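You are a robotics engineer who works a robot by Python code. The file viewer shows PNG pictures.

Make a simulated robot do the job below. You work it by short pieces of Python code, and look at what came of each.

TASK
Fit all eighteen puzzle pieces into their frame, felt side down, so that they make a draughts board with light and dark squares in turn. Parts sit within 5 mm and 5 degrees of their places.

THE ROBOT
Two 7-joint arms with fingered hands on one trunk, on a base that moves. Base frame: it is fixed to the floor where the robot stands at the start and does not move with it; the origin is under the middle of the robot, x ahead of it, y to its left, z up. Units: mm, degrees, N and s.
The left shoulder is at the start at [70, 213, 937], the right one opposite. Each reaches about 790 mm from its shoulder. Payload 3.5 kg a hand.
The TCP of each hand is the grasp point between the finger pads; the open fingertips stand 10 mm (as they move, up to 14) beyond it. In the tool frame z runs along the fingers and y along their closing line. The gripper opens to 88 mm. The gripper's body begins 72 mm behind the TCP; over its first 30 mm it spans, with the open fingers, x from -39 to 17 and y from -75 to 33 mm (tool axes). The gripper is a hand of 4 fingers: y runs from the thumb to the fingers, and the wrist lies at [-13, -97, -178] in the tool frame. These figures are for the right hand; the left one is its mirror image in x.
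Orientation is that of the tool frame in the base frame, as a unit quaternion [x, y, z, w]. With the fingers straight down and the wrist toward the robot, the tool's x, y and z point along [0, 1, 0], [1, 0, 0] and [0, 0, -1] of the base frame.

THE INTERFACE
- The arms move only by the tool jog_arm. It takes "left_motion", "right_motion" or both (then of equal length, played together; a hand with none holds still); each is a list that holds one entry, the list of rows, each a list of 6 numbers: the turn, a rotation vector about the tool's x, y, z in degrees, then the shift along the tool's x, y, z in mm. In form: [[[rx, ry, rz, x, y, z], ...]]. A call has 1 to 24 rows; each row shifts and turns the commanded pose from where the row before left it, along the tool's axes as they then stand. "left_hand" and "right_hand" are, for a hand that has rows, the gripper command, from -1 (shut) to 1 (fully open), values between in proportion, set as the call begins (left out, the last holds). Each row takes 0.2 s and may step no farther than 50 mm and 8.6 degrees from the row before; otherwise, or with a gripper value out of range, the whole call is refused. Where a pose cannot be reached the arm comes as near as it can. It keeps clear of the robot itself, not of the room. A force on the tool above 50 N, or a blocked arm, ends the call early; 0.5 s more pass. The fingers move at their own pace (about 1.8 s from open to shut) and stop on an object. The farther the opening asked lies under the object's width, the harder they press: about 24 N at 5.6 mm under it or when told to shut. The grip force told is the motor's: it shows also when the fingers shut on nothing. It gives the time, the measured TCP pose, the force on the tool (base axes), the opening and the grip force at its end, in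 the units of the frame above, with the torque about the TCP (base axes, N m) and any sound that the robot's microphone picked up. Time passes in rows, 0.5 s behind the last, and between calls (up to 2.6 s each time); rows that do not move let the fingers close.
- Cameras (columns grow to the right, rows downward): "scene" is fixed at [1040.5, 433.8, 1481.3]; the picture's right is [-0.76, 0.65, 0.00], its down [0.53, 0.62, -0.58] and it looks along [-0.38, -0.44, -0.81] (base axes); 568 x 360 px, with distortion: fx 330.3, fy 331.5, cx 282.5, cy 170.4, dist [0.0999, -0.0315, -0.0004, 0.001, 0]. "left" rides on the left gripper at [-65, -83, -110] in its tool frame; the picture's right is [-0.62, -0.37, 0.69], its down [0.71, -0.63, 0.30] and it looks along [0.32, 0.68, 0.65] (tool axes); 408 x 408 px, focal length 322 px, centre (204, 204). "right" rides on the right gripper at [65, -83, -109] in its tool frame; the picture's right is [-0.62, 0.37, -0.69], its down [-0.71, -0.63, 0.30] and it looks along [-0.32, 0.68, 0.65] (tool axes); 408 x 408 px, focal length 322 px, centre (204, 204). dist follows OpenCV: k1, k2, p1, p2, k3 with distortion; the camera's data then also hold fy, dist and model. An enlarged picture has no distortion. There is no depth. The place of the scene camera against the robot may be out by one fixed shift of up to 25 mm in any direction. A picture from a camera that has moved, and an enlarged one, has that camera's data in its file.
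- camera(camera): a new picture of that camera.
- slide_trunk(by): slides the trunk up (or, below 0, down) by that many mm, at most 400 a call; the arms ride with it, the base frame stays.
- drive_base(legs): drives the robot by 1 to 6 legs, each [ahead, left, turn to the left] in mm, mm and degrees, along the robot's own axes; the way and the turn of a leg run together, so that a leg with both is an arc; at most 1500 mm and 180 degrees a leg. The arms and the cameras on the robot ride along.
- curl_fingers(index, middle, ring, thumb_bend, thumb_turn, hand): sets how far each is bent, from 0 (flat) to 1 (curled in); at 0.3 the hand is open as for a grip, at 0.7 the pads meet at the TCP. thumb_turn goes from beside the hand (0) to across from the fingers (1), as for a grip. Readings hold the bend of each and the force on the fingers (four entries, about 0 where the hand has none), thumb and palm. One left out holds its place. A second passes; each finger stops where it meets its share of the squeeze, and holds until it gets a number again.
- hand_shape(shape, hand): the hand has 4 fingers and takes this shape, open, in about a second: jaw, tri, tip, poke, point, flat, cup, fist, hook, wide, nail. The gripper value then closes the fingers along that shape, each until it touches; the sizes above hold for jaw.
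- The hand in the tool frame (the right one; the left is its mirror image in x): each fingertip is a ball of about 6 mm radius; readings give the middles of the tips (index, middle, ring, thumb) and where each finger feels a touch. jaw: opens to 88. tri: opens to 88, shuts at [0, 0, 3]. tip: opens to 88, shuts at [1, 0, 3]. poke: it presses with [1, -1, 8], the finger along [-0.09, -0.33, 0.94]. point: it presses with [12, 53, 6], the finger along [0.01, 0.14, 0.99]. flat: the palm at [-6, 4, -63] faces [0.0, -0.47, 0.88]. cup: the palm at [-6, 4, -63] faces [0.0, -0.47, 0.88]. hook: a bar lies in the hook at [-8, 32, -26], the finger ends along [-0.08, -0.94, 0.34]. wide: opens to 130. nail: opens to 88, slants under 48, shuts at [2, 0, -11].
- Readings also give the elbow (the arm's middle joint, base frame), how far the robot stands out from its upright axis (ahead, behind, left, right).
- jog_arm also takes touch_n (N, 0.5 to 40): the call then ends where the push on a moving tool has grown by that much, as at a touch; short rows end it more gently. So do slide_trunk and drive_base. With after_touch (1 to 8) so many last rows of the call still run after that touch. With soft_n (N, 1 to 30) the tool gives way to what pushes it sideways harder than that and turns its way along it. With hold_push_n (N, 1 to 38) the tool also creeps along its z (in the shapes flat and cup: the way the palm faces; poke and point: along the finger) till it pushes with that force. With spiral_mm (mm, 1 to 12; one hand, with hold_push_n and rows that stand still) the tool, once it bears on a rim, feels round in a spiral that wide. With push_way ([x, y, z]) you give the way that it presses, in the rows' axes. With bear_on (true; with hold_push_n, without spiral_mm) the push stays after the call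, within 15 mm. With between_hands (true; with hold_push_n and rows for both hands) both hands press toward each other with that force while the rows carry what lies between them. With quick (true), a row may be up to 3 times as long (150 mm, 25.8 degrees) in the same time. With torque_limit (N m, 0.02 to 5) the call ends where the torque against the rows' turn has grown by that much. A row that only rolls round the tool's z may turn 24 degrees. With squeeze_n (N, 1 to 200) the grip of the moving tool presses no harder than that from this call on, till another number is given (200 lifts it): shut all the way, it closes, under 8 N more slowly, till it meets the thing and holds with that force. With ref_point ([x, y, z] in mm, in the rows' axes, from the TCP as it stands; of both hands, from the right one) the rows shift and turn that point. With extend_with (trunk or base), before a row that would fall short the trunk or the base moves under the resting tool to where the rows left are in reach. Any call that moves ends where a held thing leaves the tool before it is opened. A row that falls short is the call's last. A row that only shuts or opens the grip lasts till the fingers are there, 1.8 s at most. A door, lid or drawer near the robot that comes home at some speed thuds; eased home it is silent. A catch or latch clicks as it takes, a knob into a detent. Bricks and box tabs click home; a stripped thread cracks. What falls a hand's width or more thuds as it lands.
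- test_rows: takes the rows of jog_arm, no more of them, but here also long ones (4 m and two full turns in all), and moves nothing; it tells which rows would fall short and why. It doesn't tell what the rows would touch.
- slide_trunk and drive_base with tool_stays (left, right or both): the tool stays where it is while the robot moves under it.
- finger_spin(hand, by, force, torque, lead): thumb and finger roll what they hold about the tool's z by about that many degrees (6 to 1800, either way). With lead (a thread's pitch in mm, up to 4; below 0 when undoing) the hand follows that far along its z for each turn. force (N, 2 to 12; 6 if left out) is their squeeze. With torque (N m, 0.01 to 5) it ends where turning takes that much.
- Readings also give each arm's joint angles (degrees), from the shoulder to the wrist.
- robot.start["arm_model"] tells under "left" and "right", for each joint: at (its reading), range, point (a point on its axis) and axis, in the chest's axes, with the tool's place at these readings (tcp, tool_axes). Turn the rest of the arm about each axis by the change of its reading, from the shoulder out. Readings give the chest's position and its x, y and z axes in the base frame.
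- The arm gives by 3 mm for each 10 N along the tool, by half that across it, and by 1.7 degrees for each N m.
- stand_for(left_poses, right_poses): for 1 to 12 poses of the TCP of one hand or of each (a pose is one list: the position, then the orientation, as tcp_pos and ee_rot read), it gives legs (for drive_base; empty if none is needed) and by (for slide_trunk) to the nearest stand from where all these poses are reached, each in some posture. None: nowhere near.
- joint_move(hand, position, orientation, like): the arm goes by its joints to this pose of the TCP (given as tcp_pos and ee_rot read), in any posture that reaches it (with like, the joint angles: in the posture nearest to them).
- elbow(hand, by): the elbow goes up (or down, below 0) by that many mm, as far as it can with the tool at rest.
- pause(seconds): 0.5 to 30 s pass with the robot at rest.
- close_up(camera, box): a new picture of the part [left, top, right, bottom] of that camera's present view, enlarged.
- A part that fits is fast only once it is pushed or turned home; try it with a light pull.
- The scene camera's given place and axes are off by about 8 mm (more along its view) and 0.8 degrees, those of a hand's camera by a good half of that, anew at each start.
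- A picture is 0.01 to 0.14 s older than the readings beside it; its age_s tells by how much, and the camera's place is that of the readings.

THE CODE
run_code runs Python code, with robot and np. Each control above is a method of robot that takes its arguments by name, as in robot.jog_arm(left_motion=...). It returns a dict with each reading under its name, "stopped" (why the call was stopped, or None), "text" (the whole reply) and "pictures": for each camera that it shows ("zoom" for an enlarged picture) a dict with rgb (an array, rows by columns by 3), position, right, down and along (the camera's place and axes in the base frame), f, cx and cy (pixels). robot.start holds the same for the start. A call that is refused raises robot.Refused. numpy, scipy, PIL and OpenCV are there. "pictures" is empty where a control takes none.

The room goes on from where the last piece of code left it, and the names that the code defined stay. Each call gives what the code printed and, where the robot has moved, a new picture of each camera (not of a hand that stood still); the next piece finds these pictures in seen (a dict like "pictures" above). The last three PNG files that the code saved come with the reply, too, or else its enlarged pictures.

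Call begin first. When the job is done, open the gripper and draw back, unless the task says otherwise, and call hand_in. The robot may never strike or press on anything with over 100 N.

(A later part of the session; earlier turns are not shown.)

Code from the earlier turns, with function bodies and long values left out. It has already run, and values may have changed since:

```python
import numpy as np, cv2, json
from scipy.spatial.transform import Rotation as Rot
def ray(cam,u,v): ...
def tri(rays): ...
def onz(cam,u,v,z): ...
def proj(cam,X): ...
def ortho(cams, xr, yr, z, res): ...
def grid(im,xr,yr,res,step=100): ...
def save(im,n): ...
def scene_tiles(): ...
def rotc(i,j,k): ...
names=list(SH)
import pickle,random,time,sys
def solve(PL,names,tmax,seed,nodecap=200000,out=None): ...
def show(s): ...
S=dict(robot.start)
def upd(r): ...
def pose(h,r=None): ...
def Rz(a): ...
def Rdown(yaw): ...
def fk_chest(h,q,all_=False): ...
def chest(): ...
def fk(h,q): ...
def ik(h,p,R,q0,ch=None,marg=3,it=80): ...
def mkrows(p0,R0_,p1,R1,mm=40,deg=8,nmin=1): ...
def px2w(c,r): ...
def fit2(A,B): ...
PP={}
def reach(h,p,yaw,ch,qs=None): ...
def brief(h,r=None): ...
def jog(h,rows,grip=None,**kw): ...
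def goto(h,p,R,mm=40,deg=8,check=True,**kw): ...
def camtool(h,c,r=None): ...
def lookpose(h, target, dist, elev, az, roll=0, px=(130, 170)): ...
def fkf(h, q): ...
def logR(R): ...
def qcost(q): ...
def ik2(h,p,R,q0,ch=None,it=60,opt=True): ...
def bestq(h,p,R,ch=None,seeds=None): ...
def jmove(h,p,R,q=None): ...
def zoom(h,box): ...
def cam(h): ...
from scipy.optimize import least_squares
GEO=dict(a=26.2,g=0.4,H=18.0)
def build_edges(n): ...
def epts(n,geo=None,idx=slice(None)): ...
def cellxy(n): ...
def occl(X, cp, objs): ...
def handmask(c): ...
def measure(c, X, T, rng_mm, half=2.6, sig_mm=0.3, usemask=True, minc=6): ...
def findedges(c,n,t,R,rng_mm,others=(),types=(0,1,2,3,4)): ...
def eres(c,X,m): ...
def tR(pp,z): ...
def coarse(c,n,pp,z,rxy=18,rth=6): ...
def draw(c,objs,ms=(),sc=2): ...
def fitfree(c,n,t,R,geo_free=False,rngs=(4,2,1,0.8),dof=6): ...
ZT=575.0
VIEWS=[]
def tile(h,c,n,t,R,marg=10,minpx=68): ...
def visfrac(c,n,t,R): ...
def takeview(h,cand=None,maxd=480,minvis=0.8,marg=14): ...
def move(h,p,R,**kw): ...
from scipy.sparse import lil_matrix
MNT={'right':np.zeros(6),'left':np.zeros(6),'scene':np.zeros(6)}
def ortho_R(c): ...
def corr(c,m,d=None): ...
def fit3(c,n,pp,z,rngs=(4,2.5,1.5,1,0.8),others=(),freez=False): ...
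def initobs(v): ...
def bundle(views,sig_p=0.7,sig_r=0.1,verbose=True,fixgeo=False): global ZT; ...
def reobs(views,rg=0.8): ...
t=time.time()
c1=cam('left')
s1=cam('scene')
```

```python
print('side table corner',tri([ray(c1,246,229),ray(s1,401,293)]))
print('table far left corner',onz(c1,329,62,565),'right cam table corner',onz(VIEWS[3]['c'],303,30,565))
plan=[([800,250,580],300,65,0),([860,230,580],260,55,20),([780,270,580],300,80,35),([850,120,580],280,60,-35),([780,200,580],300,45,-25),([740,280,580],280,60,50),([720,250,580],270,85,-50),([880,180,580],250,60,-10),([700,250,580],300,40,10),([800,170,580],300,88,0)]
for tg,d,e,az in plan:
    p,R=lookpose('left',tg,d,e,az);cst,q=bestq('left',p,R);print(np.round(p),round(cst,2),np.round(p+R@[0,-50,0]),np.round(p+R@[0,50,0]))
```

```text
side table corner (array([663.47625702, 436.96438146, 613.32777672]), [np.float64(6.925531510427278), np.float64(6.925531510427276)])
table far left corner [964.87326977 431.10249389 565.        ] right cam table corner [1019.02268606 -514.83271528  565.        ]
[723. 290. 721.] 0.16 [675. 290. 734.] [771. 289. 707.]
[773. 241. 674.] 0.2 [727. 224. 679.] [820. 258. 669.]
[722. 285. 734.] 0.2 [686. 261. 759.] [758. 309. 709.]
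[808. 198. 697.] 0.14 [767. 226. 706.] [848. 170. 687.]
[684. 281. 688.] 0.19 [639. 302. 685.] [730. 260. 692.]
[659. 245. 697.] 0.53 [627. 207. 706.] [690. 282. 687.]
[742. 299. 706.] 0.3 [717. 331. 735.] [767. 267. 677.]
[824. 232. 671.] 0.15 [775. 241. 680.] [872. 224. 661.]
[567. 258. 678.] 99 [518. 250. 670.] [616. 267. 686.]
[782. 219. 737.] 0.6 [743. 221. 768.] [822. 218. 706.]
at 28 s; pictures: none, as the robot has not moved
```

```python
ZT=583
plan[8]=([800,250,580],300,38,10)
n0=len(VIEWS)
for tg,d,e,az in plan:
    p,R=lookpose('left',tg,d,e,az);assert p[2]>645
    move('left',p,R);v=takeview('left',minvis=0.6);print(brief('left'),list(v['tiles']))
ZT=577
for i,v in enumerate(VIEWS[n0:]): print(i);initobs(v)
```

```text
left p=[721.4 289.7 721.8] yaw=-0.1 tilt=15.8 F=[-0.8, -0.4, -0.1] gap=87.7 grip=0.1 q=[139  39  22 105  36 -10 -31] stop=None ['A', 'L', 'M']
left p=[774.6 241.1 673.9] yaw=19.9 tilt=5.7 F=[0.2, 0.2, -0.1] gap=87.8 grip=0.0 q=[124  25  29 101  40   9  -1] stop=None ['A', 'M']
left p=[720.9 286.7 733. ] yaw=33.9 tilt=31.0 F=[-0.2, 0.8, 0.2] gap=87.8 grip=0.0 q=[133  36  29  94  50 -25  -2] stop=None ['A', 'M', 'O']
left p=[806.4 196.1 698. ] yaw=-35.5 tilt=11.0 F=[0.6, -0.6, 0.2] gap=87.8 grip=0.1 q=[121  25  28  82  18 -23 -56] stop=None ['B', 'M']
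left p=[685.6 279.3 687.6] yaw=-25.1 tilt=4.5 F=[-0.6, 0.2, 0.0] gap=87.8 grip=0.1 q=[144  60  10 122  15  10 -70] stop=None ['B', 'L', 'M']
left p=[659.3 246.8 696.7] yaw=50.0 tilt=10.6 F=[0.4, 0.4, 0.1] gap=87.8 grip=0.0 q=[136  23  29 125  55   4  45] stop=None ['L', 'N', 'O']
left p=[740.7 300.  705.1] yaw=-52.6 tilt=35.9 F=[-0.3, -0.6, -0.1] gap=87.8 grip=0.0 q=[124  17  11  75  23 -51 -74] stop=None ['L', 'M', 'O', 'P']
left p=[825.6 230.3 671.9] yaw=-9.8 tilt=10.7 F=[0.3, 0.4, -0.1] gap=87.8 grip=0.1 q=[117  26  30  81  26 -12 -37] stop=None ['A', 'M']
left p=[660.  258.2 673.2] yaw=9.8 tilt=11.1 F=[-0.6, 0.5, -0.1] gap=87.8 grip=0.1 q=[130  37  23 137  42  52   0] stop=None ['A', 'L', 'M', 'O']
left p=[786.  218.7 738.2] yaw=-2.1 tilt=39.3 F=[0.6, 0.0, 0.2] gap=87.8 grip=0.1 q=[117  12  25  58  42 -57 -33] stop=None ['A', 'M', 'O']
0
   A 0.31 [906.3 264.3  10. ] 595.4 72 0.07
   L 0.32 [782.5 345.4 -10.3] 595.7 87 0.06
   M 0.31 [790.8 177.8   5.2] 596.5 91 0.08
1
   A 0.3 [907.2 259.6  10.1] 592.0 65 0.06
   M 0.21 [791.  172.9   4.9] 594.2 42 0.09
2
   A 0.21 [911.1 260.4  10.3] 597.2 50 0.1
   M 0.19 [794.9 173.5   5.2] 599.8 51 0.07
   O 0.31 [640.6 261.1  -2.6] 599.8 85 0.09
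3
   B 0.3 [895.4  49.7  14.7] 593.3 77 0.07
   M 0.31 [790.4 183.1   5.2] 596.0 75 0.16
4
   B 0.26 [892.6  48.8  14.6] 590.7 66 0.13
   L 0.19 [780.2 349.6 -10.5] 591.8 52 0.1
   M 0.31 [789.3 181.4   5.1] 590.9 90 0.1
5
   L 0.32 [788.2 338.2 -10. ] 593.4 90 0.08
   N 0.17 [625.5 358.   -2.4] 594.6 34 0.11
   O 0.33 [641.9 258.2  -2.7] 594.9 84 0.08
6
   L 0.25 [785.  351.  -10.3] 598.2 62 0.07
   M 0.3 [793.9 183.2   5.3] 597.7 90 0.1
   O 0.19 [639.3 271.1  -2.5] 600.5 44 0.07
   P 0.25 [664.3 158.5  12.1] 598.6 61 0.09
7
   A 0.19 [906.3 264.3  10.1] 595.5 49 0.1
   M 0.23 [790.4 178.    5. ] 597.5 42 0.1
8
   A 0.24 [902.9 261.8   9.8] 589.1 61 0.12
   L 0.31 [780.8 343.8 -10.9] 589.1 87 0.13
   M 0.33 [789.4 175.4   5. ] 589.1 84 0.15
   O 0.26 [634.3 264.4  -2.7] 589.8 51 0.09
9
   A 0.17 [909.7 264.5  10. ] 597.3 38 0.04
   M 0.31 [793.7 177.6   5. ] 600.6 73 0.11
   O 0.28 [639.3 265.8  -2.9] 600.2 64 0.13
at 47 s; pictures: scene, left, 160_zoom.png, 161_zoom.png, 162_zoom.png
```

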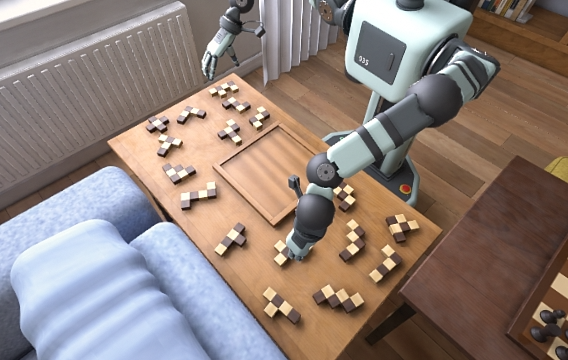

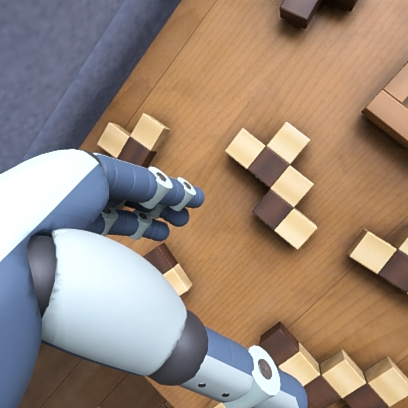

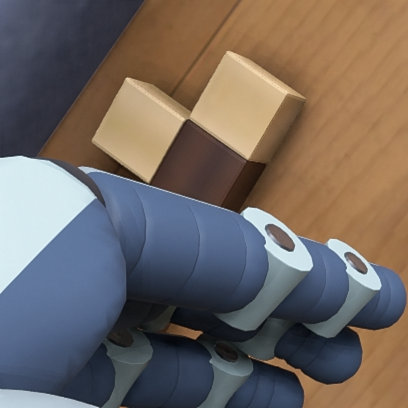

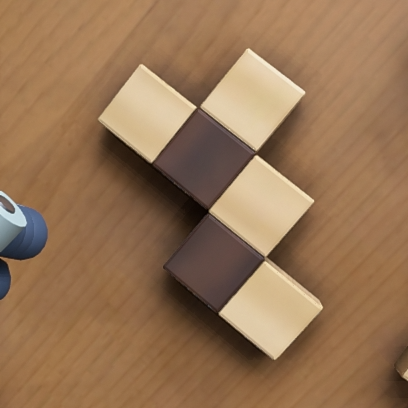

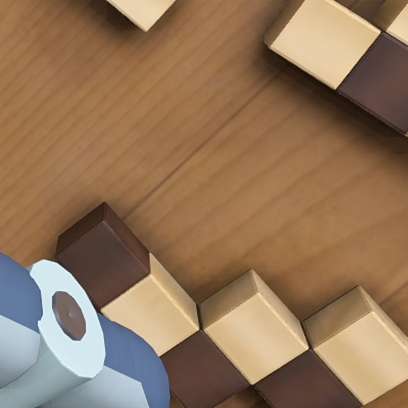

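```python
ZT=586
bundle(VIEWS,sig_p=0.6,sig_r=0.06,verbose=False);reobs(VIEWS);bundle(VIEWS,sig_p=0.6,sig_r=0.06)
NOM={}
for h in('left','right'):
    ts=[];Rs=[]
    for v in VIEWS:
        if v['h']==h: p,R=v['tcp'];ts.append(R.T@(v['c']['position']-p));Rs.append(R.T@ortho_R(v['c']))
    NOM[h]=(np.mean(ts,0),Rot.from_matrix(Rs).mean().as_matrix());print(h,NOM[h],np.std(ts,0))
def toolcam(h,c):
    t,Rc=NOM[h];o=dict(c);o.update(position=t,right=Rc[:,0],down=Rc[:,1],along=Rc[:,2]);return corr(o,MNT[h])
ims=[]
for h in('left','right'):
    for box in ([[140,170,230,260],[240,315,330,405]] if h=='left' else [[178,170,268,260],[78,315,168,405]]):
        z=zoom(h,box);tc=toolcam(h,z);im=z['rgb'].copy()
        for tp in S[h+'_fingertips']:
            uv,d=proj(tc,tp);cv2.circle(im,tuple(np.int32(uv)),int(6*z['f']/d),(0,255,0),1,cv2.LINE_AA)
        ims.append(im)
save(np.hstack(ims),'a.png')
```

```text
cost 215.0012375584217 3707 ZT,a,g,H [588.69  25.94   0.55  16.53] [0.7  0.06 0.02 0.07]
left [-1.24 -2.74 10.46  0.11 -0.46 -0.21] [0.57 0.49 0.73 0.08 0.06 0.09]
right [  7.41  -0.17 -11.54  -0.23  -0.14   0.07] [0.56 0.51 0.75 0.09 0.06 0.12]
0 [ 0.37 -0.21 -0.19 -0.   -0.   -0.01] [  65.8  -84.8 -110.1] ['C', 'D', 'G']
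1 [ 0.3   0.83  0.42  0.04 -0.03  0.04] [  64.8  -82.4 -107.8] ['D']
2 [-0.83 -0.13 -0.16 -0.    0.03 -0.02] [  66.4  -82.6 -109.3] ['D', 'E']
3 [-0.14  0.24  0.46 -0.    0.01  0.06] [  67.9  -82.2 -108.6] ['D', 'E', 'H']
4 [ 0.6  -0.4   0.03 -0.02 -0.02 -0.  ] [  66.   -83.  -108.9] ['C', 'D']
5 [ 0.64 -0.65  0.36 -0.03 -0.03 -0.03] [  66.4  -83.1 -108.7] ['C', 'D']
6 [ 0.59 -0.04  0.01 -0.02 -0.05  0.02] [  65.9  -83.1 -108.7] ['E', 'F', 'H']
7 [-0.7   0.55 -0.27 -0.02  0.05 -0.03] [  64.   -82.3 -110.1] ['C', 'F', 'H']
8 [-0.49  0.22 -0.18  0.02  0.02 -0.03] [  67.   -83.  -110.1] ['C', 'D']
9 [-0.35 -0.4  -0.2  -0.02  0.02 -0.01] [  64.7  -82.7 -109.1] ['H']
10 [-0.48 -0.64 -0.18 -0.03  0.03 -0.01] [ -63.4  -81.  -110.7] ['A', 'L', 'M']
11 [ 0.13  0.66  0.74  0.05 -0.04  0.02] [ -64.9  -81.7 -108.9] ['A', 'M']
12 [ 0.45  0.06 -0.5  -0.01  0.   -0.06] [ -63.9  -82.1 -110.3] ['A', 'M', 'O']
13 [-0.1   0.25 -0.08 -0.   -0.   -0.01] [ -62.6  -82.3 -109.9] ['B', 'M']
14 [ 0.08  0.01 -0.17  0.01  0.02 -0.02] [ -63.1  -82.6 -110.4] ['B', 'L', 'M']
15 [-0.57 -0.07  0.38 -0.01  0.03 -0.01] [ -65.9  -82.1 -110.2] ['L', 'N', 'O']
16 [ 0.19  0.03 -0.    0.02 -0.01 -0.05] [ -66.1  -82.5 -110.5] ['L', 'M', 'O', 'P']
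17 [-0.6   0.8  -0.55  0.02  0.03  0.05] [ -65.3  -82.6 -110.1] ['A', 'M']
18 [ 0.52 -0.79  0.28 -0.05 -0.08  0.02] [ -64.2  -81.3 -109.8] ['A', 'L', 'M', 'O']
19 [ 0.37 -0.31 -0.18 -0.01 -0.01  0.04] [ -64.2  -83.3 -108.8] ['A', 'M', 'O']
left (array([ -64.36927607,  -82.14977361, -109.9406859 ]), array([[-0.62011259,  0.71400656,  0.32504616],
       [-0.36787852, -0.63060375,  0.68337713],
       [ 0.69291108,  0.30419326,  0.653713  ]])) [1.10023609 0.63564648 0.60746414]
right (array([  65.87871375,  -82.910987  , -109.14623353]), array([[-0.61979615, -0.71448781, -0.32459189],
       [ 0.36835167, -0.63009106,  0.68359513],
       [-0.69294284,  0.30412567,  0.65371079]])) [1.11174067 0.7030245  0.74081388]
at 47 s; pictures: a.png
```

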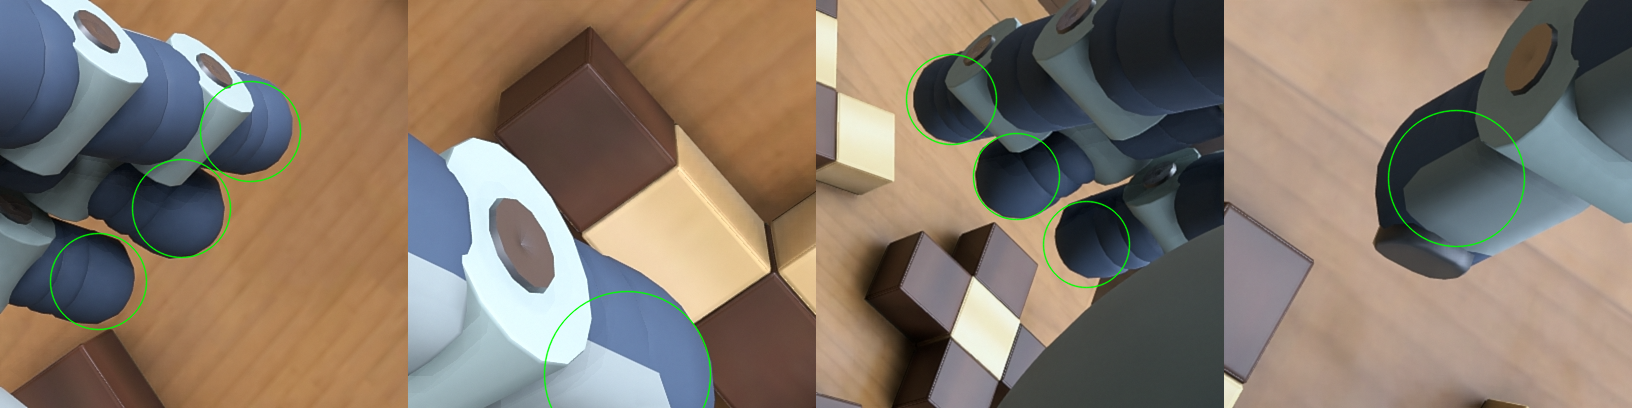

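```python
GEO['a']=26.0
bundle(VIEWS,sig_p=0.6,sig_r=0.06,verbose=False);print(GEO,ZT)
TV=[]
def findview(h,tg,d,e,azs):
    out=[]
    for az in azs:
        p,R=lookpose(h,tg,d,e,az);cst,q=bestq(h,p,R);out.append((az,round(float(cst),2)))
    return out
print(findview('left',[530,50,585],250,60,range(-180,180,30)))
print(findview('left',[780,50,585],250,60,range(-180,180,30)))
print(findview('right',[530,-190,585],250,60,range(-180,180,30)))
print(findview('right',[530,50,585],250,60,range(-180,180,30)))
```

```text
{'a': np.float64(25.9396729414727), 'g': np.float64(0.5491777335512757), 'H': np.float64(16.531427642479134)} 588.6863788454498
[(-180, 3.02), (-150, 0.73), (-120, 0.26), (-90, 0.32), (-60, 99.0), (-30, 99.0), (0, 99.0), (30, 99.0), (60, 9.28), (90, 8.87), (120, 7.3), (150, 4.62)]
[(-180, 99.0), (-150, 99.0), (-120, 99.0), (-90, 0.76), (-60, 0.19), (-30, 0.18), (0, 0.4), (30, 1.33), (60, 4.35), (90, 99.0), (120, 99.0), (150, 99.0)]
[(-180, 1.31), (-150, 1.16), (-120, 1.63), (-90, 2.69), (-60, 99.0), (-30, 99.0), (0, 99.0), (30, 99.0), (60, 0.94), (90, 0.41), (120, 0.3), (150, 0.66)]
[(-180, 9.6), (-150, 99.0), (-120, 99.0), (-90, 99.0), (-60, 99.0), (-30, 99.0), (0, 7.88), (30, 99.0), (60, 0.76), (90, 0.37), (120, 0.55), (150, 2.08)]
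at 47 s; pictures: none, as the robot has not moved
```

```python
def tiledview(h,n=3,**kw):
    v=takeview(h,**kw);s=408/n;v['grid']=[]
    hm=handmask(v['c'])
    for i in range(n):
        for j in range(n):
            if hm[int(i*s):int((i+1)*s),int(j*s):int((j+1)*s)].mean()<0.7: v['grid'].append(zoom(h,[j*s,i*s,(j+1)*s,(i+1)*s]))
    TV.append(v);return v
n1=len(VIEWS)
for tg,d,e,az in [([760,60,585],270,65,-20),([740,30,585],300,70,-65),([560,60,585],270,65,-95),([540,40,585],230,55,-125)]:
    p,R=lookpose('left',tg,d,e,az);assert p[2]>640,p
    move('left',p,R);v=tiledview('left',minvis=0.6);print(brief('left'),list(v['tiles']))
move('left',[600,200,800],Rdown(-60));move('left',[680,300,820],Rdown(0))
for tg,d,e,az in [([770,-170,585],270,65,10),([740,-130,585],320,70,50),([550,-170,585],270,65,95),([560,0,585],300,65,100)]:
    p,R=lookpose('right',tg,d,e,az);assert p[2]>640,p
    move('right',p,R);v=tiledview('right',minvis=0.6);print(brief('right'),list(v['tiles']))
save(np.hstack([v['c']['rgb'] for v in TV[:4]]),'a.png');save(np.hstack([v['c']['rgb'] for v in TV[4:]]),'b.png');save(TV[3]['tiles']['#']['rgb'],'c.png')
```

```text
left p=[714.3 120.7 695.3] yaw=-20.5 tilt=15.9 F=[0.3, 0.3, 0.5] gap=87.8 grip=0.1 q=[126  23  39 106  35  -5 -29] stop=None ['B', 'M', 'P']
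left p=[747.9 107.  734.5] yaw=-65.8 tilt=20.8 F=[0.0, -0.6, -0.2] gap=87.8 grip=0.1 q=[126  13  34  84  24 -38 -71] stop=None ['C']
left p=[607.6 120.7 698.3] yaw=-95.2 tilt=16.0 F=[0.2, -0.1, 0.8] gap=87.8 grip=0.0 q=[134  24  30 119  17 -24 -93] stop=None ['P', 'Q', '#']
left p=[610.5  65.1 653.4] yaw=-125.3 tilt=6.0 F=[0.6, 0.3, -0.2] gap=87.8 grip=0.0 q=[ 121   15   32  106    9  -36 -118] stop=None ['I', '#']
right p=[ 716.5 -221.7  699.4] yaw=10.6 tilt=15.5 F=[-0.6, 0.4, -0.6] gap=87.6 grip=0.1 q=[127  39  39 107  43  -4 -36] stop=None ['C']
right p=[ 727.2 -209.4  753.5] yaw=50.7 tilt=20.7 F=[0.5, 0.1, 0.0] gap=87.6 grip=0.1 q=[132  31  36  94  38 -33 -73] stop=None ['B', 'H']
right p=[ 597.2 -230.9  699.2] yaw=95.4 tilt=15.7 F=[-0.1, -0.7, -0.6] gap=87.6 grip=0.0 q=[ 140   44   24  121   32  -29 -114] stop=None ['I', '#']
right p=[613.6 -66.7 728.4] yaw=100.1 tilt=16.0 F=[-0.8, -0.4, 0.2] gap=87.6 grip=0.1 q=[130  21  46 114  28 -29 -92] stop=None ['B', 'Q', '#']
at 65 s; pictures: scene, right, left, a.png, b.png, c.png
```

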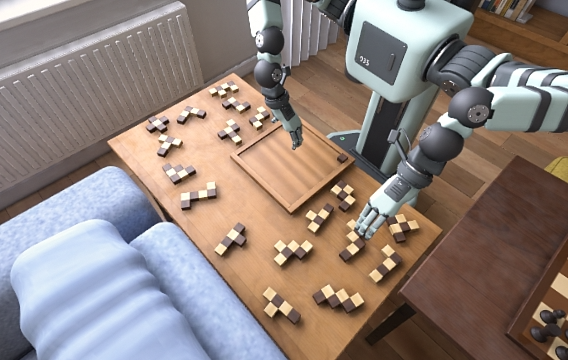

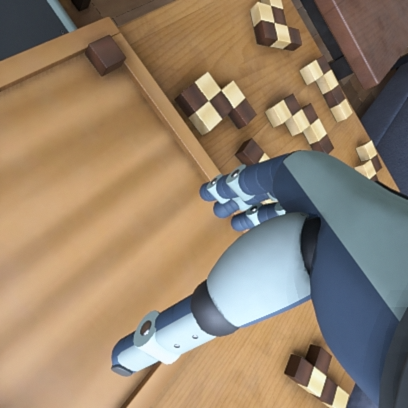

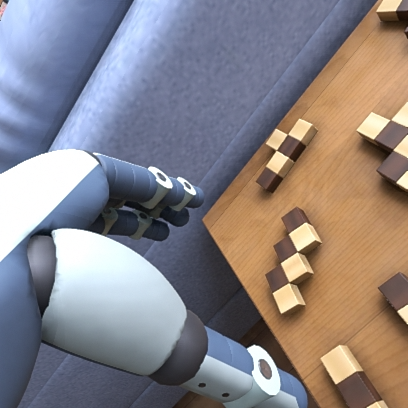

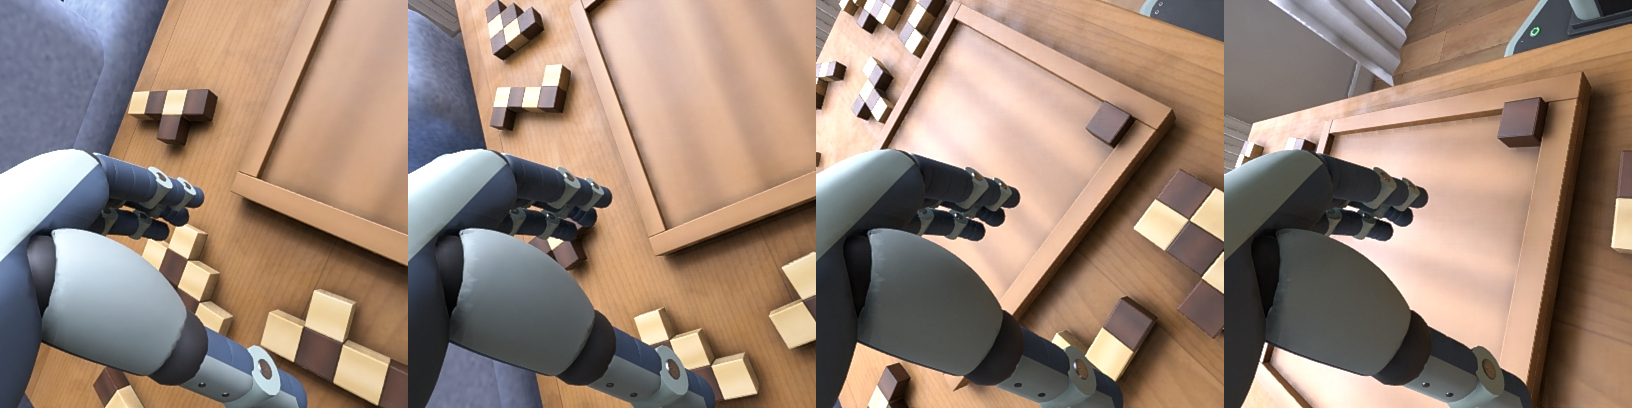

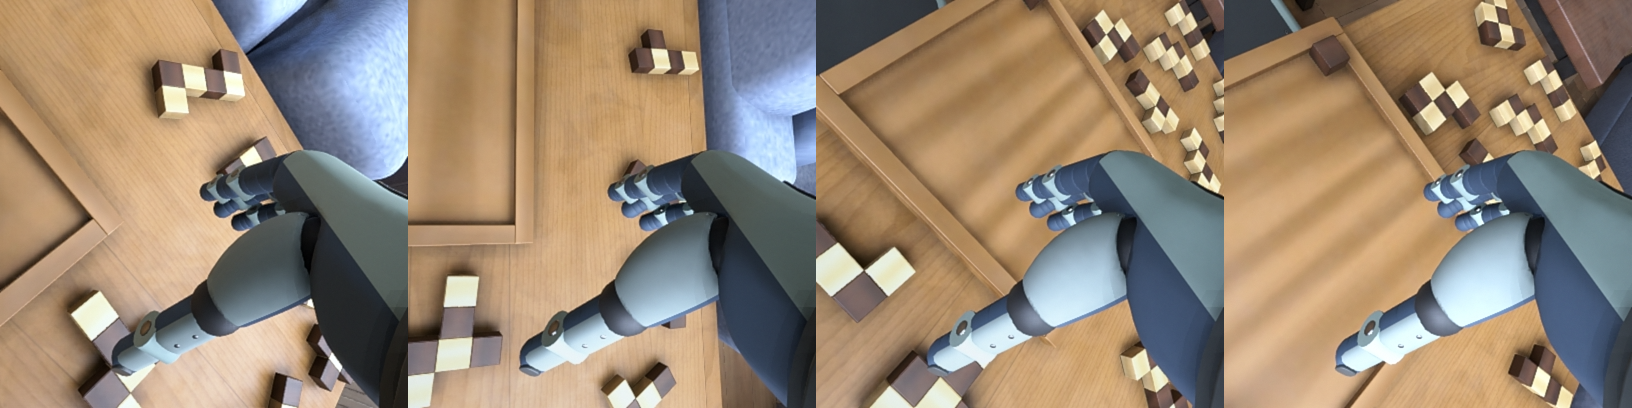

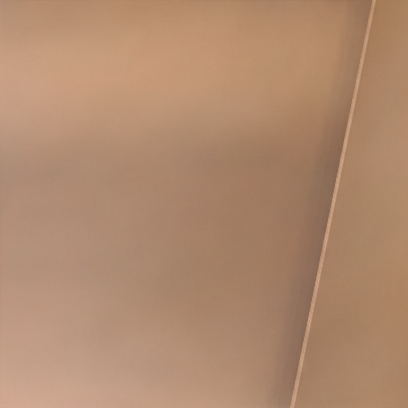

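```python
ims=[]
for v in [VIEWS[0],VIEWS[13],VIEWS[19]]+TV:
    cc=corr(v['c'],MNT[v['h']]);ims.append(grid(ortho([cc],(400,900),(-300,200),586,1.25),(400,900),(-300,200),1.25))
s2=cam('scene')
ims.append(grid(ortho([s2],(400,900),(-300,200),598,1.25),(400,900),(-300,200),1.25))
save(np.vstack([np.hstack(ims[i:i+4]) for i in(0,4,8)]),'a.png')
print(S['text'])
```

```text
clock: 64.8
left_tcp_pos: [678.3, 300.9, 820.2]
left_ee_rot: [0.708, 0.707, 0.003, -0.001]
left_ft_force: [-0.5, 0.6, 1.0]
left_moment: [0.03, -0.01, -0.01]
left_finger_gap: 87.8
left_grasp_force: 0.0
left_shape: jaw
left_bend: [0.3, 0.3, 0.3, 0.3, 0.97]
left_finger forces: [0.1, 0.0, 0.1, 0.0, 0.0, 0.0]
left_fingertips: [[-4.5, 49.0, 2.7], [9.3, 50.2, 3.3], [23.0, 49.8, 0.4], [-0.1, -50.5, 1.2]]
left_joint angles: [154.6, 63.2, 40.3, 125.7, 62.9, 4.3, -34.0]
left_elbow: [372.7, 467.1, 1063.3]
right_tcp_pos: [613.6, -66.7, 728.4]
right_ee_rot: [-0.084, 0.987, -0.139, -0.011]
right_ft_force: [-0.8, -0.4, 0.2]
right_moment: [0.0, 0.03, -0.01]
right_finger_gap: 87.6
right_grasp_force: 0.1
right_shape: jaw
right_bend: [0.3, 0.3, 0.3, 0.3, 0.97]
right_finger forces: [0.1, 0.0, 0.0, 0.0, 0.1, 0.1]
right_fingertips: [[5.6, 49.5, 1.8], [-9.2, 50.1, 2.3], [-23.1, 49.8, 0.4], [-0.6, -49.8, 0.5]]
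right_joint angles: [129.9, 21.3, 46.2, 113.9, 28.2, -28.9, -92.4]
right_elbow: [517.5, -303.1, 1101.0]
right joints allow a turn about the tool's z of: [110.0, -80.0]
trunk travel left (down, up): [-500.0, 340.0]
robot x, y, heading: [222.0, 1.0, -0.2]
stands out: [522.0, 265.0, 544.0, 371.0]
chest position: [221.7, 0.4, 938.1]
chest axes: [[1.0, -0.0009, -0.0027], [0.0009, 1.0, -0.0005], [0.0027, 0.0005, 1.0]]
at 65 s; pictures: a.png
```

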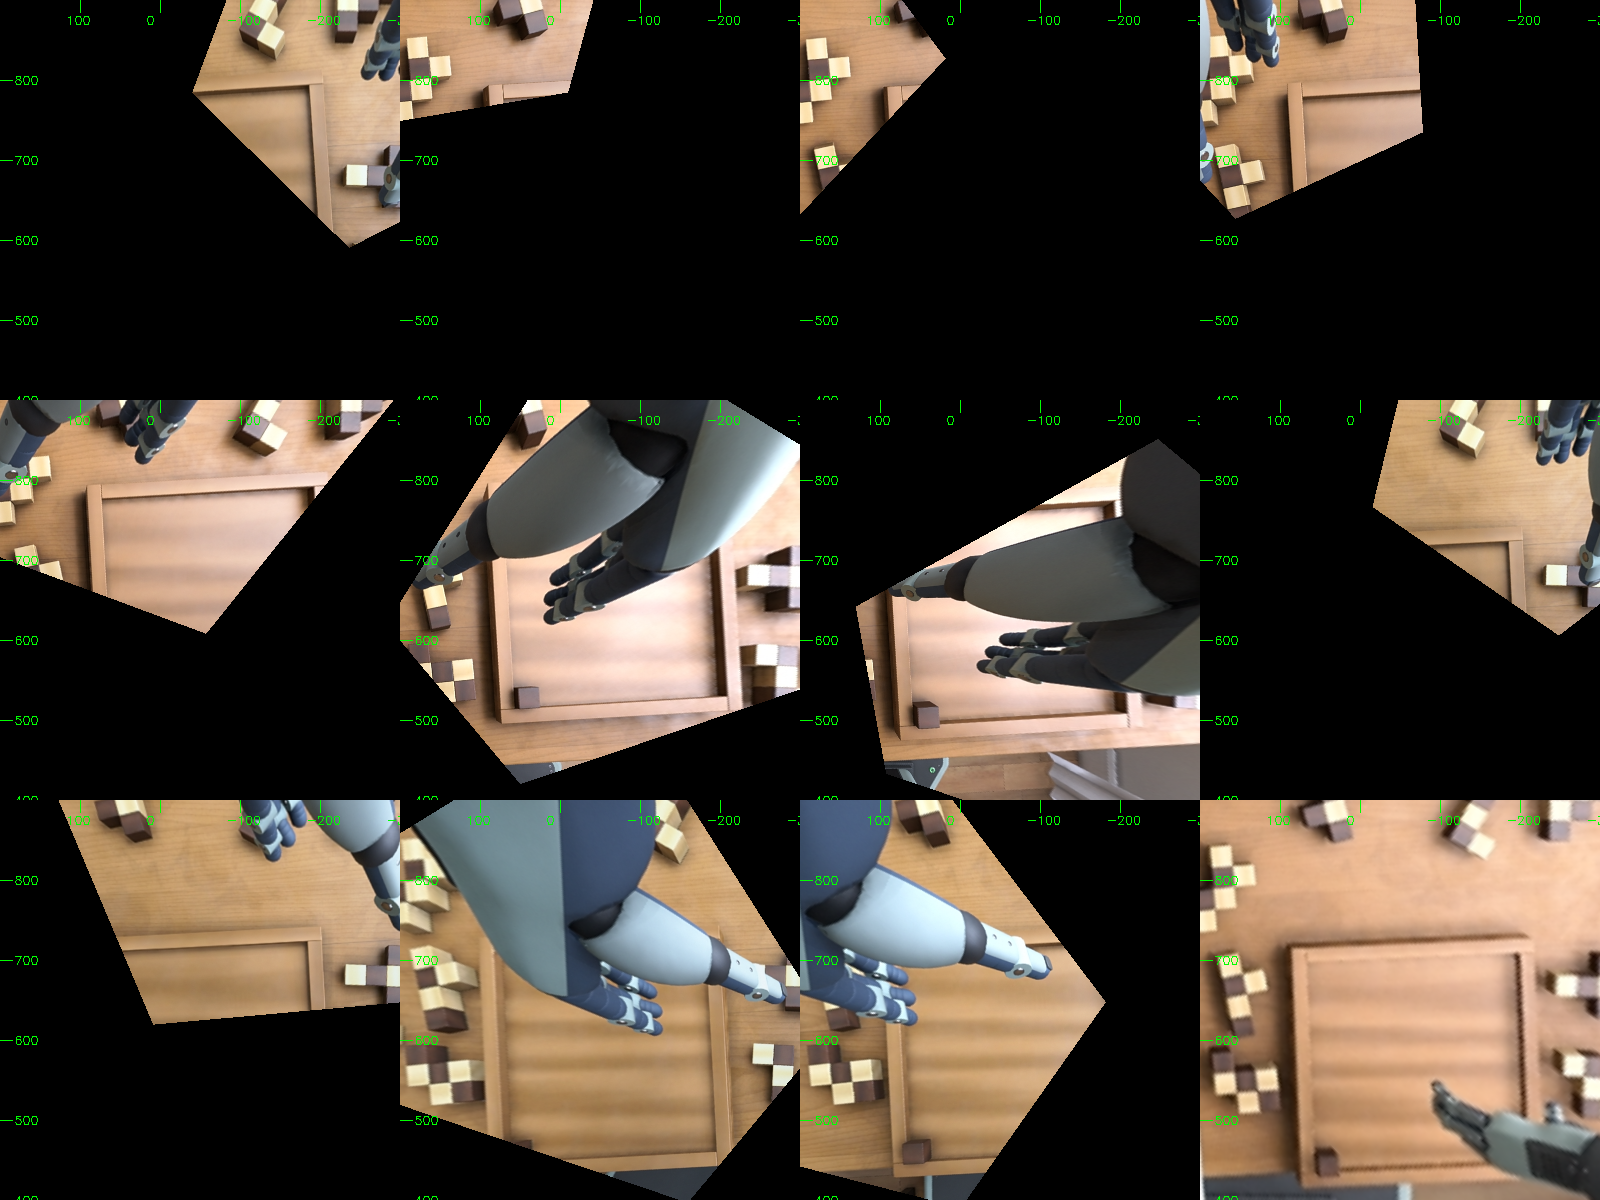

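```python
za=zoom('right',[60,10,150,100]);upd(robot.pause(seconds=5));zb=zoom('right',[60,10,150,100])
print(za['position'],zb['position'],cv2.phaseCorrelate(za['rgb'].mean(2),zb['rgb'].mean(2)))
save(cv2.resize(np.hstack([za['rgb'],zb['rgb']]),None,fx=2,fy=2,interpolation=cv2.INTER_CUBIC),'a.png')
v=TV[3];save(np.hstack([g['rgb'] for g in v['grid'][:5]]),'b.png')
v=TV[4];save(np.hstack([g['rgb'] for g in v['grid'][:5]]),'c.png')
```

```text
[ 563.2 -124.5  858.3] [ 563.2 -124.3  858.2] ((-0.29935241505529575, -0.34192133354815724), 0.9779749972767908)
at 70 s; pictures: scene, a.png
```

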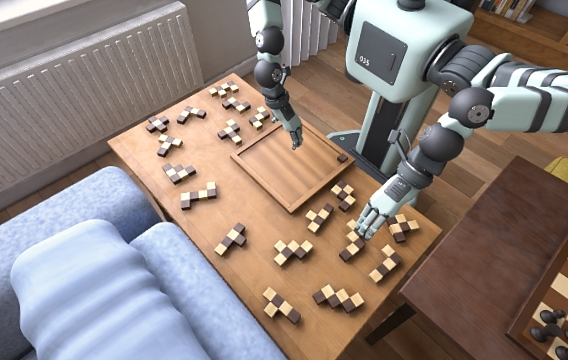

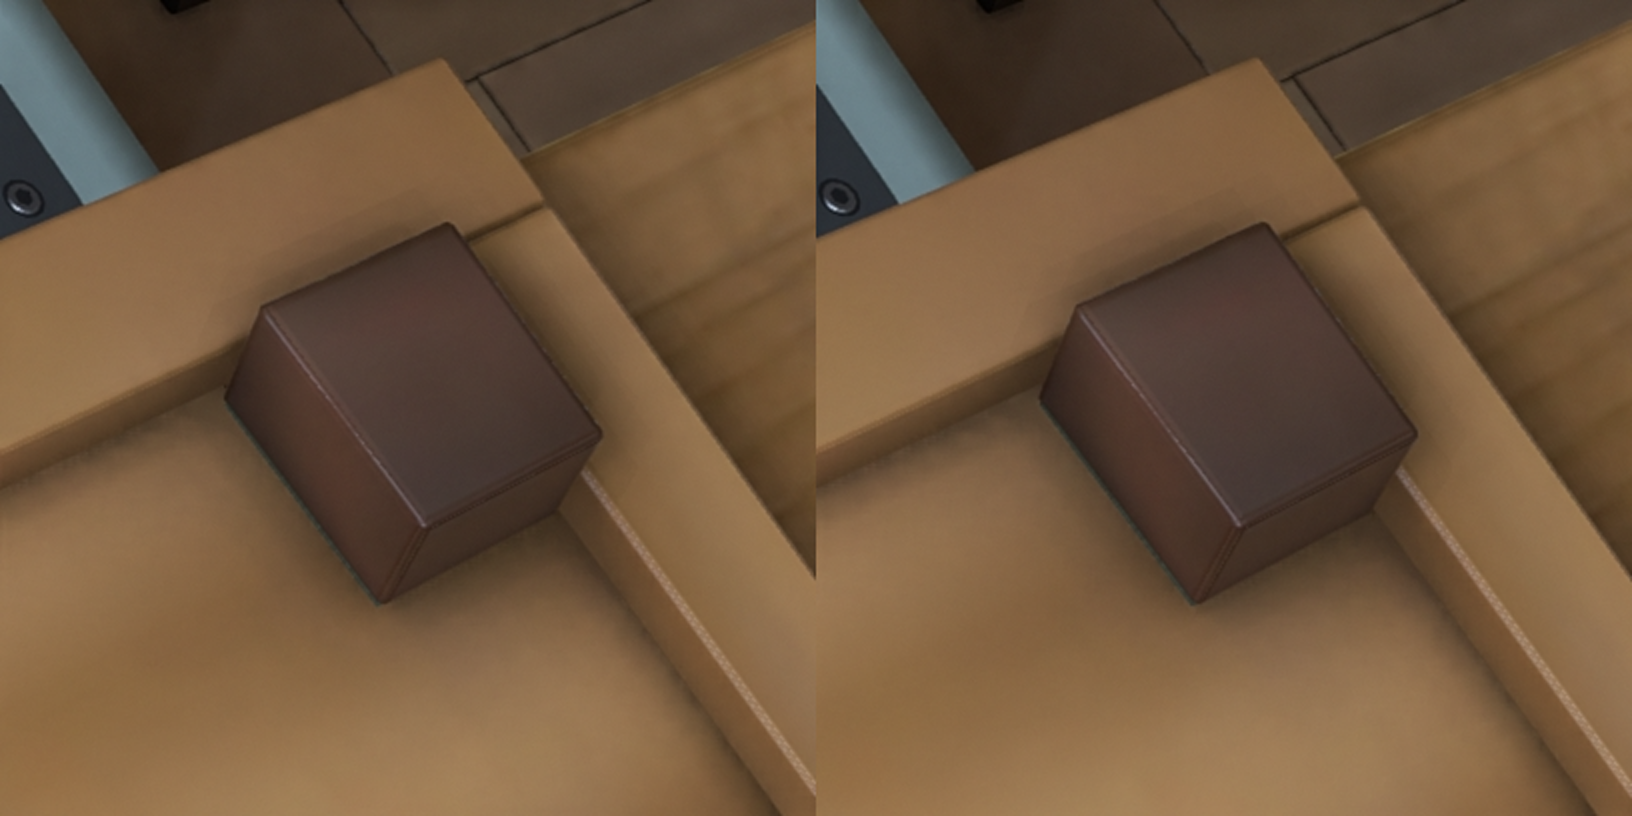

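```python
TG=dict(W=131.0,Wr=18.0,zr=586.0,zf=578.5)
def tray_edges():
    E=[]
    for d in [(1,0),(0,1),(-1,0),(0,-1)]:
        d=np.array(d);t=np.array([-d[1],d[0]])
        for s in np.arange(-122,123,8.7):
            for ty in range(3): E.append([*d,*(s*t),*t,0,ty])   # 0 inner top, 1 outer top, 2 inner foot
    E=np.array(E,float);return dict(D=E[:,:2],S=E[:,2:4],T=E[:,4:7],ty=E[:,7].astype(int))
TE=tray_edges()
def tpts(tp,g=None,idx=slice(None)):
    g=g or TG;ty=TE['ty'][idx];xy=TE['S'][idx]+TE['D'][idx]*(g['W']+g['Wr']*(ty==1))[:,None]
    return np.c_[xy@Rz(tp[2])[:2,:2].T+tp[:2],np.where(ty==2,g['zf'],g['zr'])]
def findtray(c,tp,rg,objs=(),types=(0,1),maxd=450):
    X=tpts(tp);T=TE['T']@Rz(tp[2]).T;cp=np.array(c['position']);Dw=TE['D']@Rz(tp[2])[:2,:2].T
    v=np.isin(TE['ty'],types)&(np.linalg.norm(X-cp,axis=1)<maxd)&((TE['ty']!=2)|(((cp-X)[:,:2]*Dw).sum(1)<-30))
    uv,d=proj(c,X);v&=(d>20)&(uv.min(1)>0)&(uv.max(1)<408)
    if objs:
        for s in(-4,4):
            for w in(-1.5,1.5): v&=~occl(X+s*T+np.c_[Dw*w,np.zeros(len(X))],cp,objs)
    idx=np.where(v)[0]
    if len(idx)==0: return None
    uv,nv,g,ok=measure(c,X[idx],T[idx],rg,half=4,minc=4)
    return dict(idx=idx[ok],uv=uv[ok],nv=nv[ok],g=g[ok]) if ok.any() else None
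def drawtray(im,c,tp,ms=(),sc=2):
    X=tpts(tp);T=TE['T']@Rz(tp[2]).T;a,d=proj(c,X-1.5*T);b,_=proj(c,X+1.5*T)
    for u,v,k,dd in zip(a,b,TE['ty'],d):
        if dd>20 and np.abs(u).max()<2000: cv2.line(im,tuple(np.int32(((u+.5)*sc-.5)*16)),tuple(np.int32(((v+.5)*sc-.5)*16)),[(0,255,0),(0,255,255),(0,0,255)][k],1,cv2.LINE_AA,4)
    for m in ms:
        for u in m['uv']: cv2.circle(im,tuple(np.int32(((u+.5)*sc-.5)*16)),24,(255,0,0),-1,cv2.LINE_AA,4)
    return im
for v in TV:
    v['tiles'].pop('#',None);initobs(v)
bundle(VIEWS,sig_p=0.6,sig_r=0.06,verbose=False);reobs(VIEWS);bundle(VIEWS,sig_p=0.6,sig_r=0.06,verbose=False);print(GEO,ZT,MNT)
TP=np.array([586,-62.,2.6])
ims=[]
for v in TV[4:]:
    c=corr(v['c'],MNT['right'],v['d']);ims.append(drawtray(draw(c,[]),c,TP))
save(np.vstack([np.hstack(ims[:2]),np.hstack(ims[2:])]),'a.png')
```

```text
B 0.34 [904.8  45.8  14.8] 589.4 71 0.08
   M 0.25 [800.4 178.5   5.2] 589.4 51 0.11
   P 0.31 [670.6 153.6  12.1] 589.5 60 0.07
   C 0.31 [ 899.2 -134.8  -30. ] 589.7 92 0.09
   P 0.16 [669.7 155.6  11.8] 589.8 36 0.06
   Q 0.26 [556.5 147.6   5.6] 588.5 39 0.07
   I 0.05 [ 568.  -205.1   -3.2] 617.1 12 0.04
   C 0.35 [ 900.5 -135.4  -29.6] 589.0 90 0.08
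   B 0.35 [904.5  48.   15. ] 588.5 78 0.1
   H 0.3 [ 676.5 -286.8   -2. ] 588.2 65 0.13
   I 0.22 [ 555.7 -278.    -3.1] 589.4 38 0.05
   B 0.32 [903.6  48.5  14.9] 588.5 64 0.11
   Q 0.35 [555.9 146.9   6.1] 588.5 78 0.07
{'a': np.float64(25.9880040302274), 'g': np.float64(0.5497270088660187), 'H': np.float64(16.534513372195395)} 588.5652739664234 {'right': array([  7.1636201 ,  -0.45532497, -12.1740117 ,  -0.35540147,  -0.09794332,   0.21569014]), 'left': array([-1.62922426, -2.50288272, 10.347258  ,  0.08988883, -0.44761961, -0.24625866]), 'scene': array([0., 0., 0., 0., 0., 0.])}
at 70 s; pictures: a.png
```

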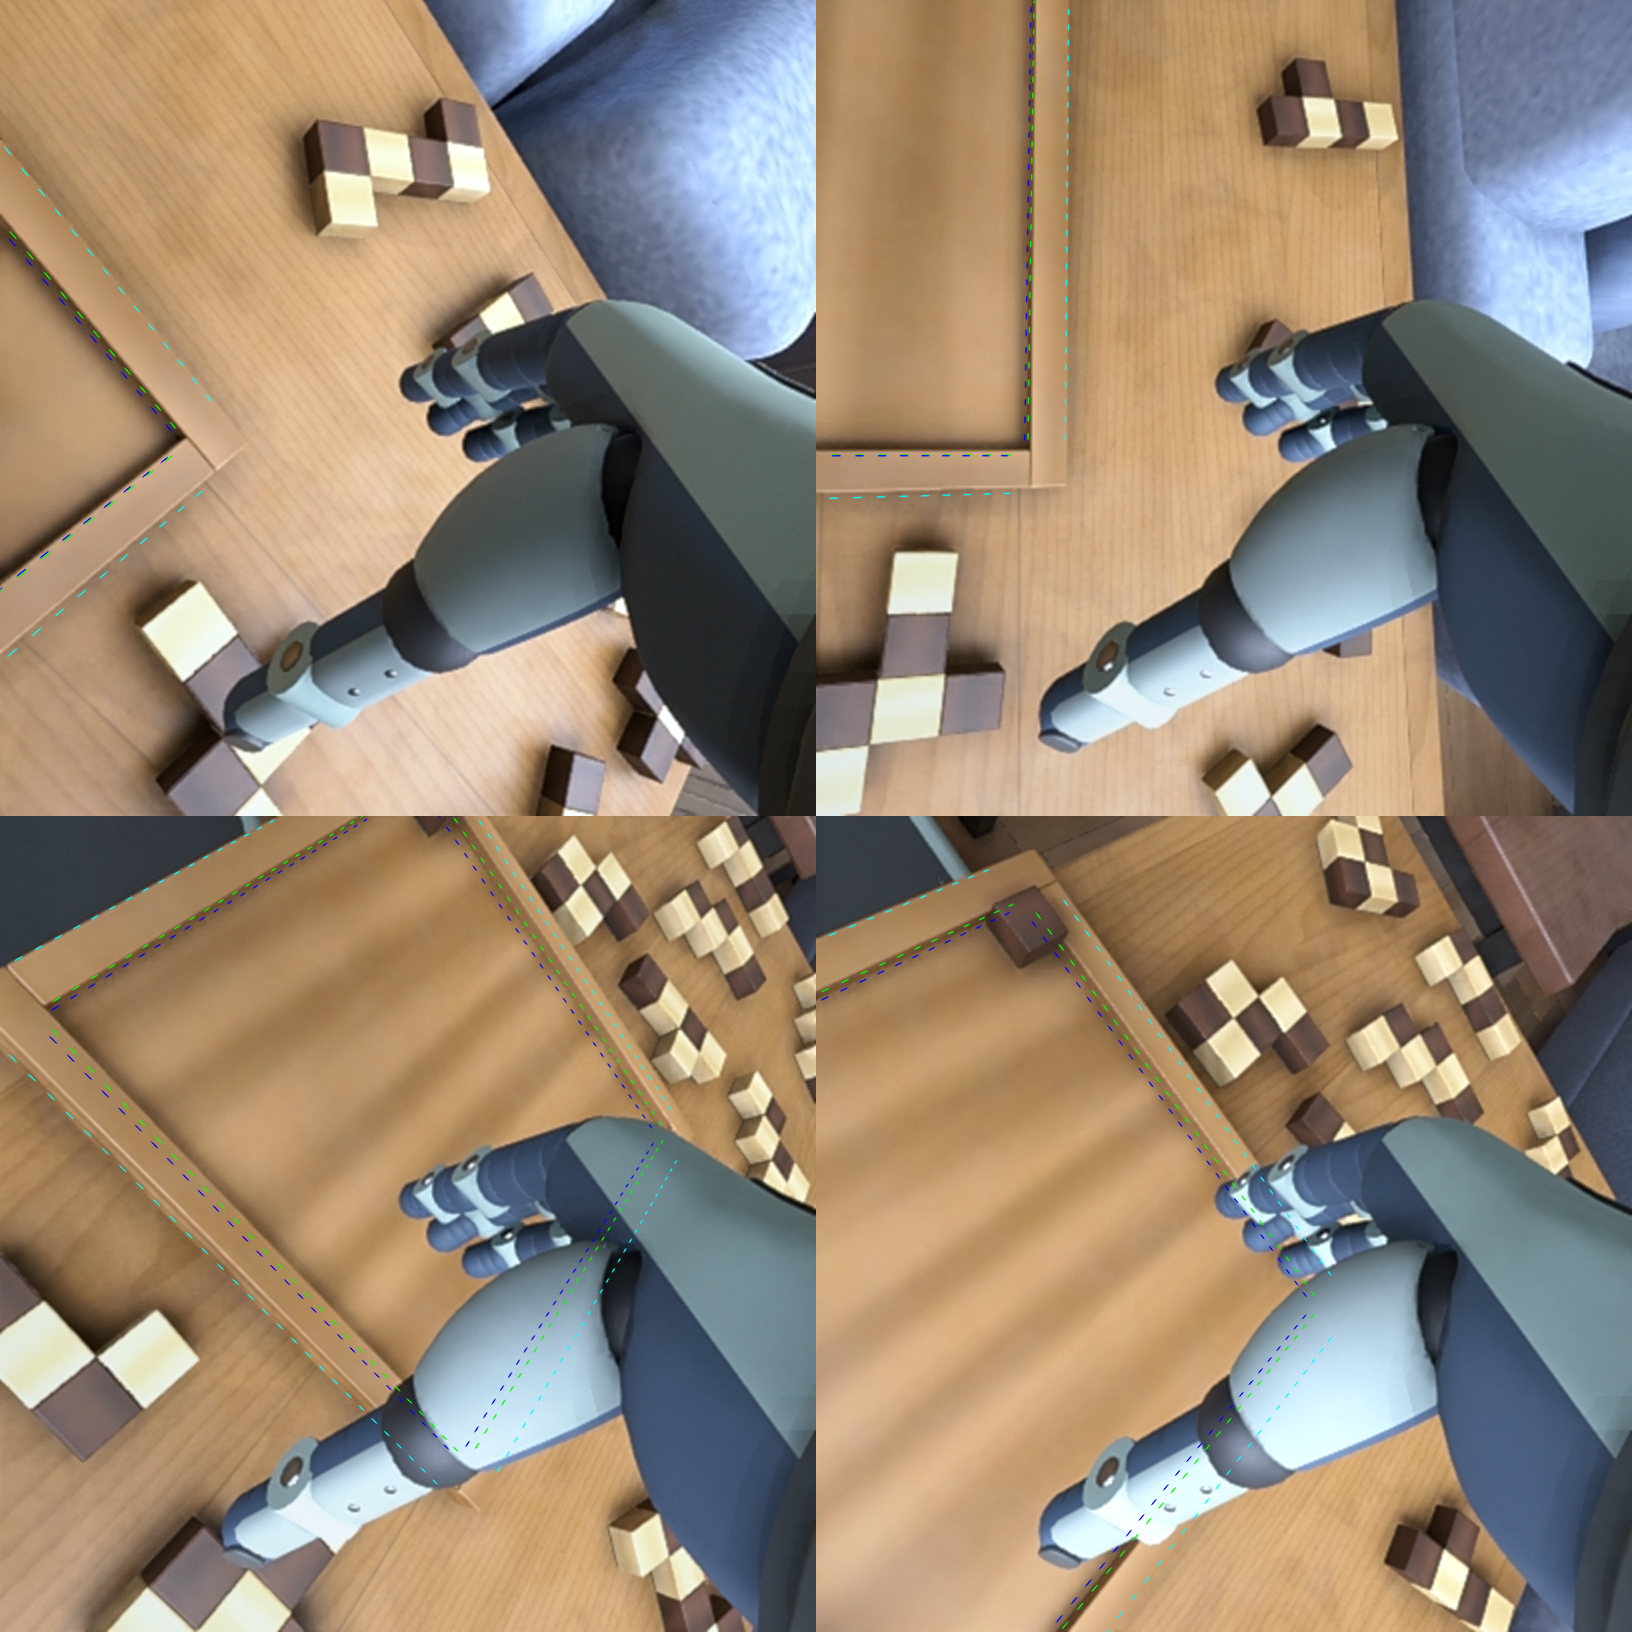

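```python
move('right',[620,-200,790],Rdown(50));move('right',[680,-300,820],Rdown(0))
upd(robot.drive_base(legs=[[-190,0,0]]));print(S['robot x, y, heading'],brief('right'),brief('left'))
n2=len(TV)
for tg,d,e,az in [([530,-300,585],300,65,-20),([500,-200,585],270,65,20),([490,-60,585],330,75,45),([620,-150,585],330,60,0),([530,30,585],260,60,60)]:
    p,R=lookpose('right',tg,d,e,az);assert p[2]>640,p
    print(round(bestq('right',p,R)[0],2),end=' ')
    move('right',p,R);v=tiledview('right',minvis=0.6,cand=names);print(brief('right'),list(v['tiles']))
move('right',[490,-300,820],Rdown(0))
for tg,d,e,az in [([530,250,585],300,65,15),([500,90,585],270,65,-20),([490,20,585],330,75,-45),([620,70,585],330,60,0)]:
    p,R=lookpose('left',tg,d,e,az);assert p[2]>640,p
    print(round(bestq('left',p,R)[0],2),end=' ')
    move('left',p,R);v=tiledview('left',minvis=0.6,cand=names);print(brief('left'),list(v['tiles']))
move('left',[490,300,820],Rdown(0))
save(np.vstack([np.hstack([v['c']['rgb'] for v in TV[n2+i:n2+i+3]]) for i in(0,3,6)]),'a.png')
for v in TV[n2:]: initobs(v)
```

```text
[27.3, 0.6, -0.2] right p=[ 489.6 -300.3  817.6] yaw=0.2 tilt=0.1 F=[-0.1, -0.7, 0.8] gap=87.6 grip=0.1 q=[155  62  38 124  61   4 -34] stop=None left p=[482.2 300.9 820.9] yaw=-0.0 tilt=0.3 F=[0.4, -0.2, -0.6] gap=87.8 grip=0.1 q=[155  63  40 126  63   4 -34] stop=None
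0.57 right p=[ 445.4 -312.1  730.5] yaw=-19.8 tilt=15.6 F=[-0.6, -0.3, -0.5] gap=87.6 grip=0.0 q=[145  59  33 125  63   4 -13] stop=None ['G', 'H', 'I', 'J']
0.35 right p=[ 454.8 -260.5  697.7] yaw=20.7 tilt=16.2 F=[0.2, 0.0, -0.4] gap=87.6 grip=0.0 q=[135  56  36 121  47  -2 -51] stop=None ['I']
0.3 right p=[ 477.1 -133.4  766.6] yaw=45.9 tilt=25.9 F=[-0.5, 0.2, 0.2] gap=87.6 grip=0.1 q=[133  26  47 105  47 -28 -54] stop=None ['H', 'I']
0.28 right p=[ 520.2 -185.   745.4] yaw=0.2 tilt=10.7 F=[-0.5, 0.6, -0.3] gap=87.6 grip=0.1 q=[132  36  45 114  51   1 -16] stop=None []
0.27 right p=[532.  -48.9 686.1] yaw=60.3 tilt=11.2 F=[0.6, 0.6, -0.1] gap=87.6 grip=0.1 q=[117  19  48  95  29 -15 -67] stop=None ['O', 'P', 'Q']
0.46 left p=[448.1 269.2 725.6] yaw=14.5 tilt=15.8 F=[-0.2, 0.0, 0.3] gap=87.8 grip=0.1 q=[140  52  38 127  60   4  -9] stop=None ['N', 'O', 'Q', 'R']
0.31 left p=[452.9 150.5 698.1] yaw=-20.2 tilt=15.5 F=[-0.8, 0.7, 0.4] gap=87.8 grip=0.0 q=[127  37  46 124  46   4 -29] stop=None ['Q']
0.36 left p=[478.3  93.4 766. ] yaw=-46.1 tilt=26.5 F=[0.2, 0.8, 0.6] gap=87.8 grip=0.1 q=[130  21  51 102  47 -28 -50] stop=None ['O', 'Q']
0.4 left p=[515.2 105.7 744.2] yaw=-0.2 tilt=10.8 F=[-0.3, -0.8, 0.6] gap=87.8 grip=0.0 q=[128  23  52 112  54   1  -4] stop=None ['M', 'P', 'Q']
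   G 0.3 [ 739.2 -453.4   29.4] 588.5 79 0.12
   H 0.33 [ 675.  -288.4   -2.1] 588.9 88 0.09
   I 0.33 [ 554.8 -280.3   -2.9] 589.1 77 0.1
   J 0.23 [ 582.3 -387.     1.3] 588.4 55 0.11
   I 0.18 [ 558.1 -280.7   -2.5] 582.8 41 0.13
   H 0.29 [ 676.1 -287.    -2.1] 587.6 74 0.12
   I 0.24 [ 555.8 -278.8   -2.9] 587.9 36 0.09
   O 0.35 [644.2 270.   -2.4] 588.7 85 0.07
   P 0.35 [669.6 156.3  12.3] 588.9 75 0.08
   Q 0.34 [555.8 148.3   6. ] 588.7 83 0.09
   N 0.24 [628.2 368.3  -2. ] 588.4 50 0.08
   O 0.35 [645.2 267.8  -2.4] 588.5 88 0.06
   Q 0.2 [556.6 146.7   5.7] 589.1 50 0.1
   R 0.33 [508.7 324.3 -27.4] 588.5 74 0.08
   Q 0.21 [556.6 146.1   5.6] 588.9 50 0.07
   O 0.19 [647.  269.3  -2.3] 588.0 41 0.09
   Q 0.26 [558.5 147.8   5.9] 588.7 70 0.04
   M 0.27 [801.4 180.5   5.3] 587.4 59 0.08
   P 0.23 [670.  155.   12.1] 588.9 56 0.05
   Q 0.34 [556.6 147.2   5.9] 588.2 84 0.08
at 94 s; pictures: scene, right, left, a.png
```

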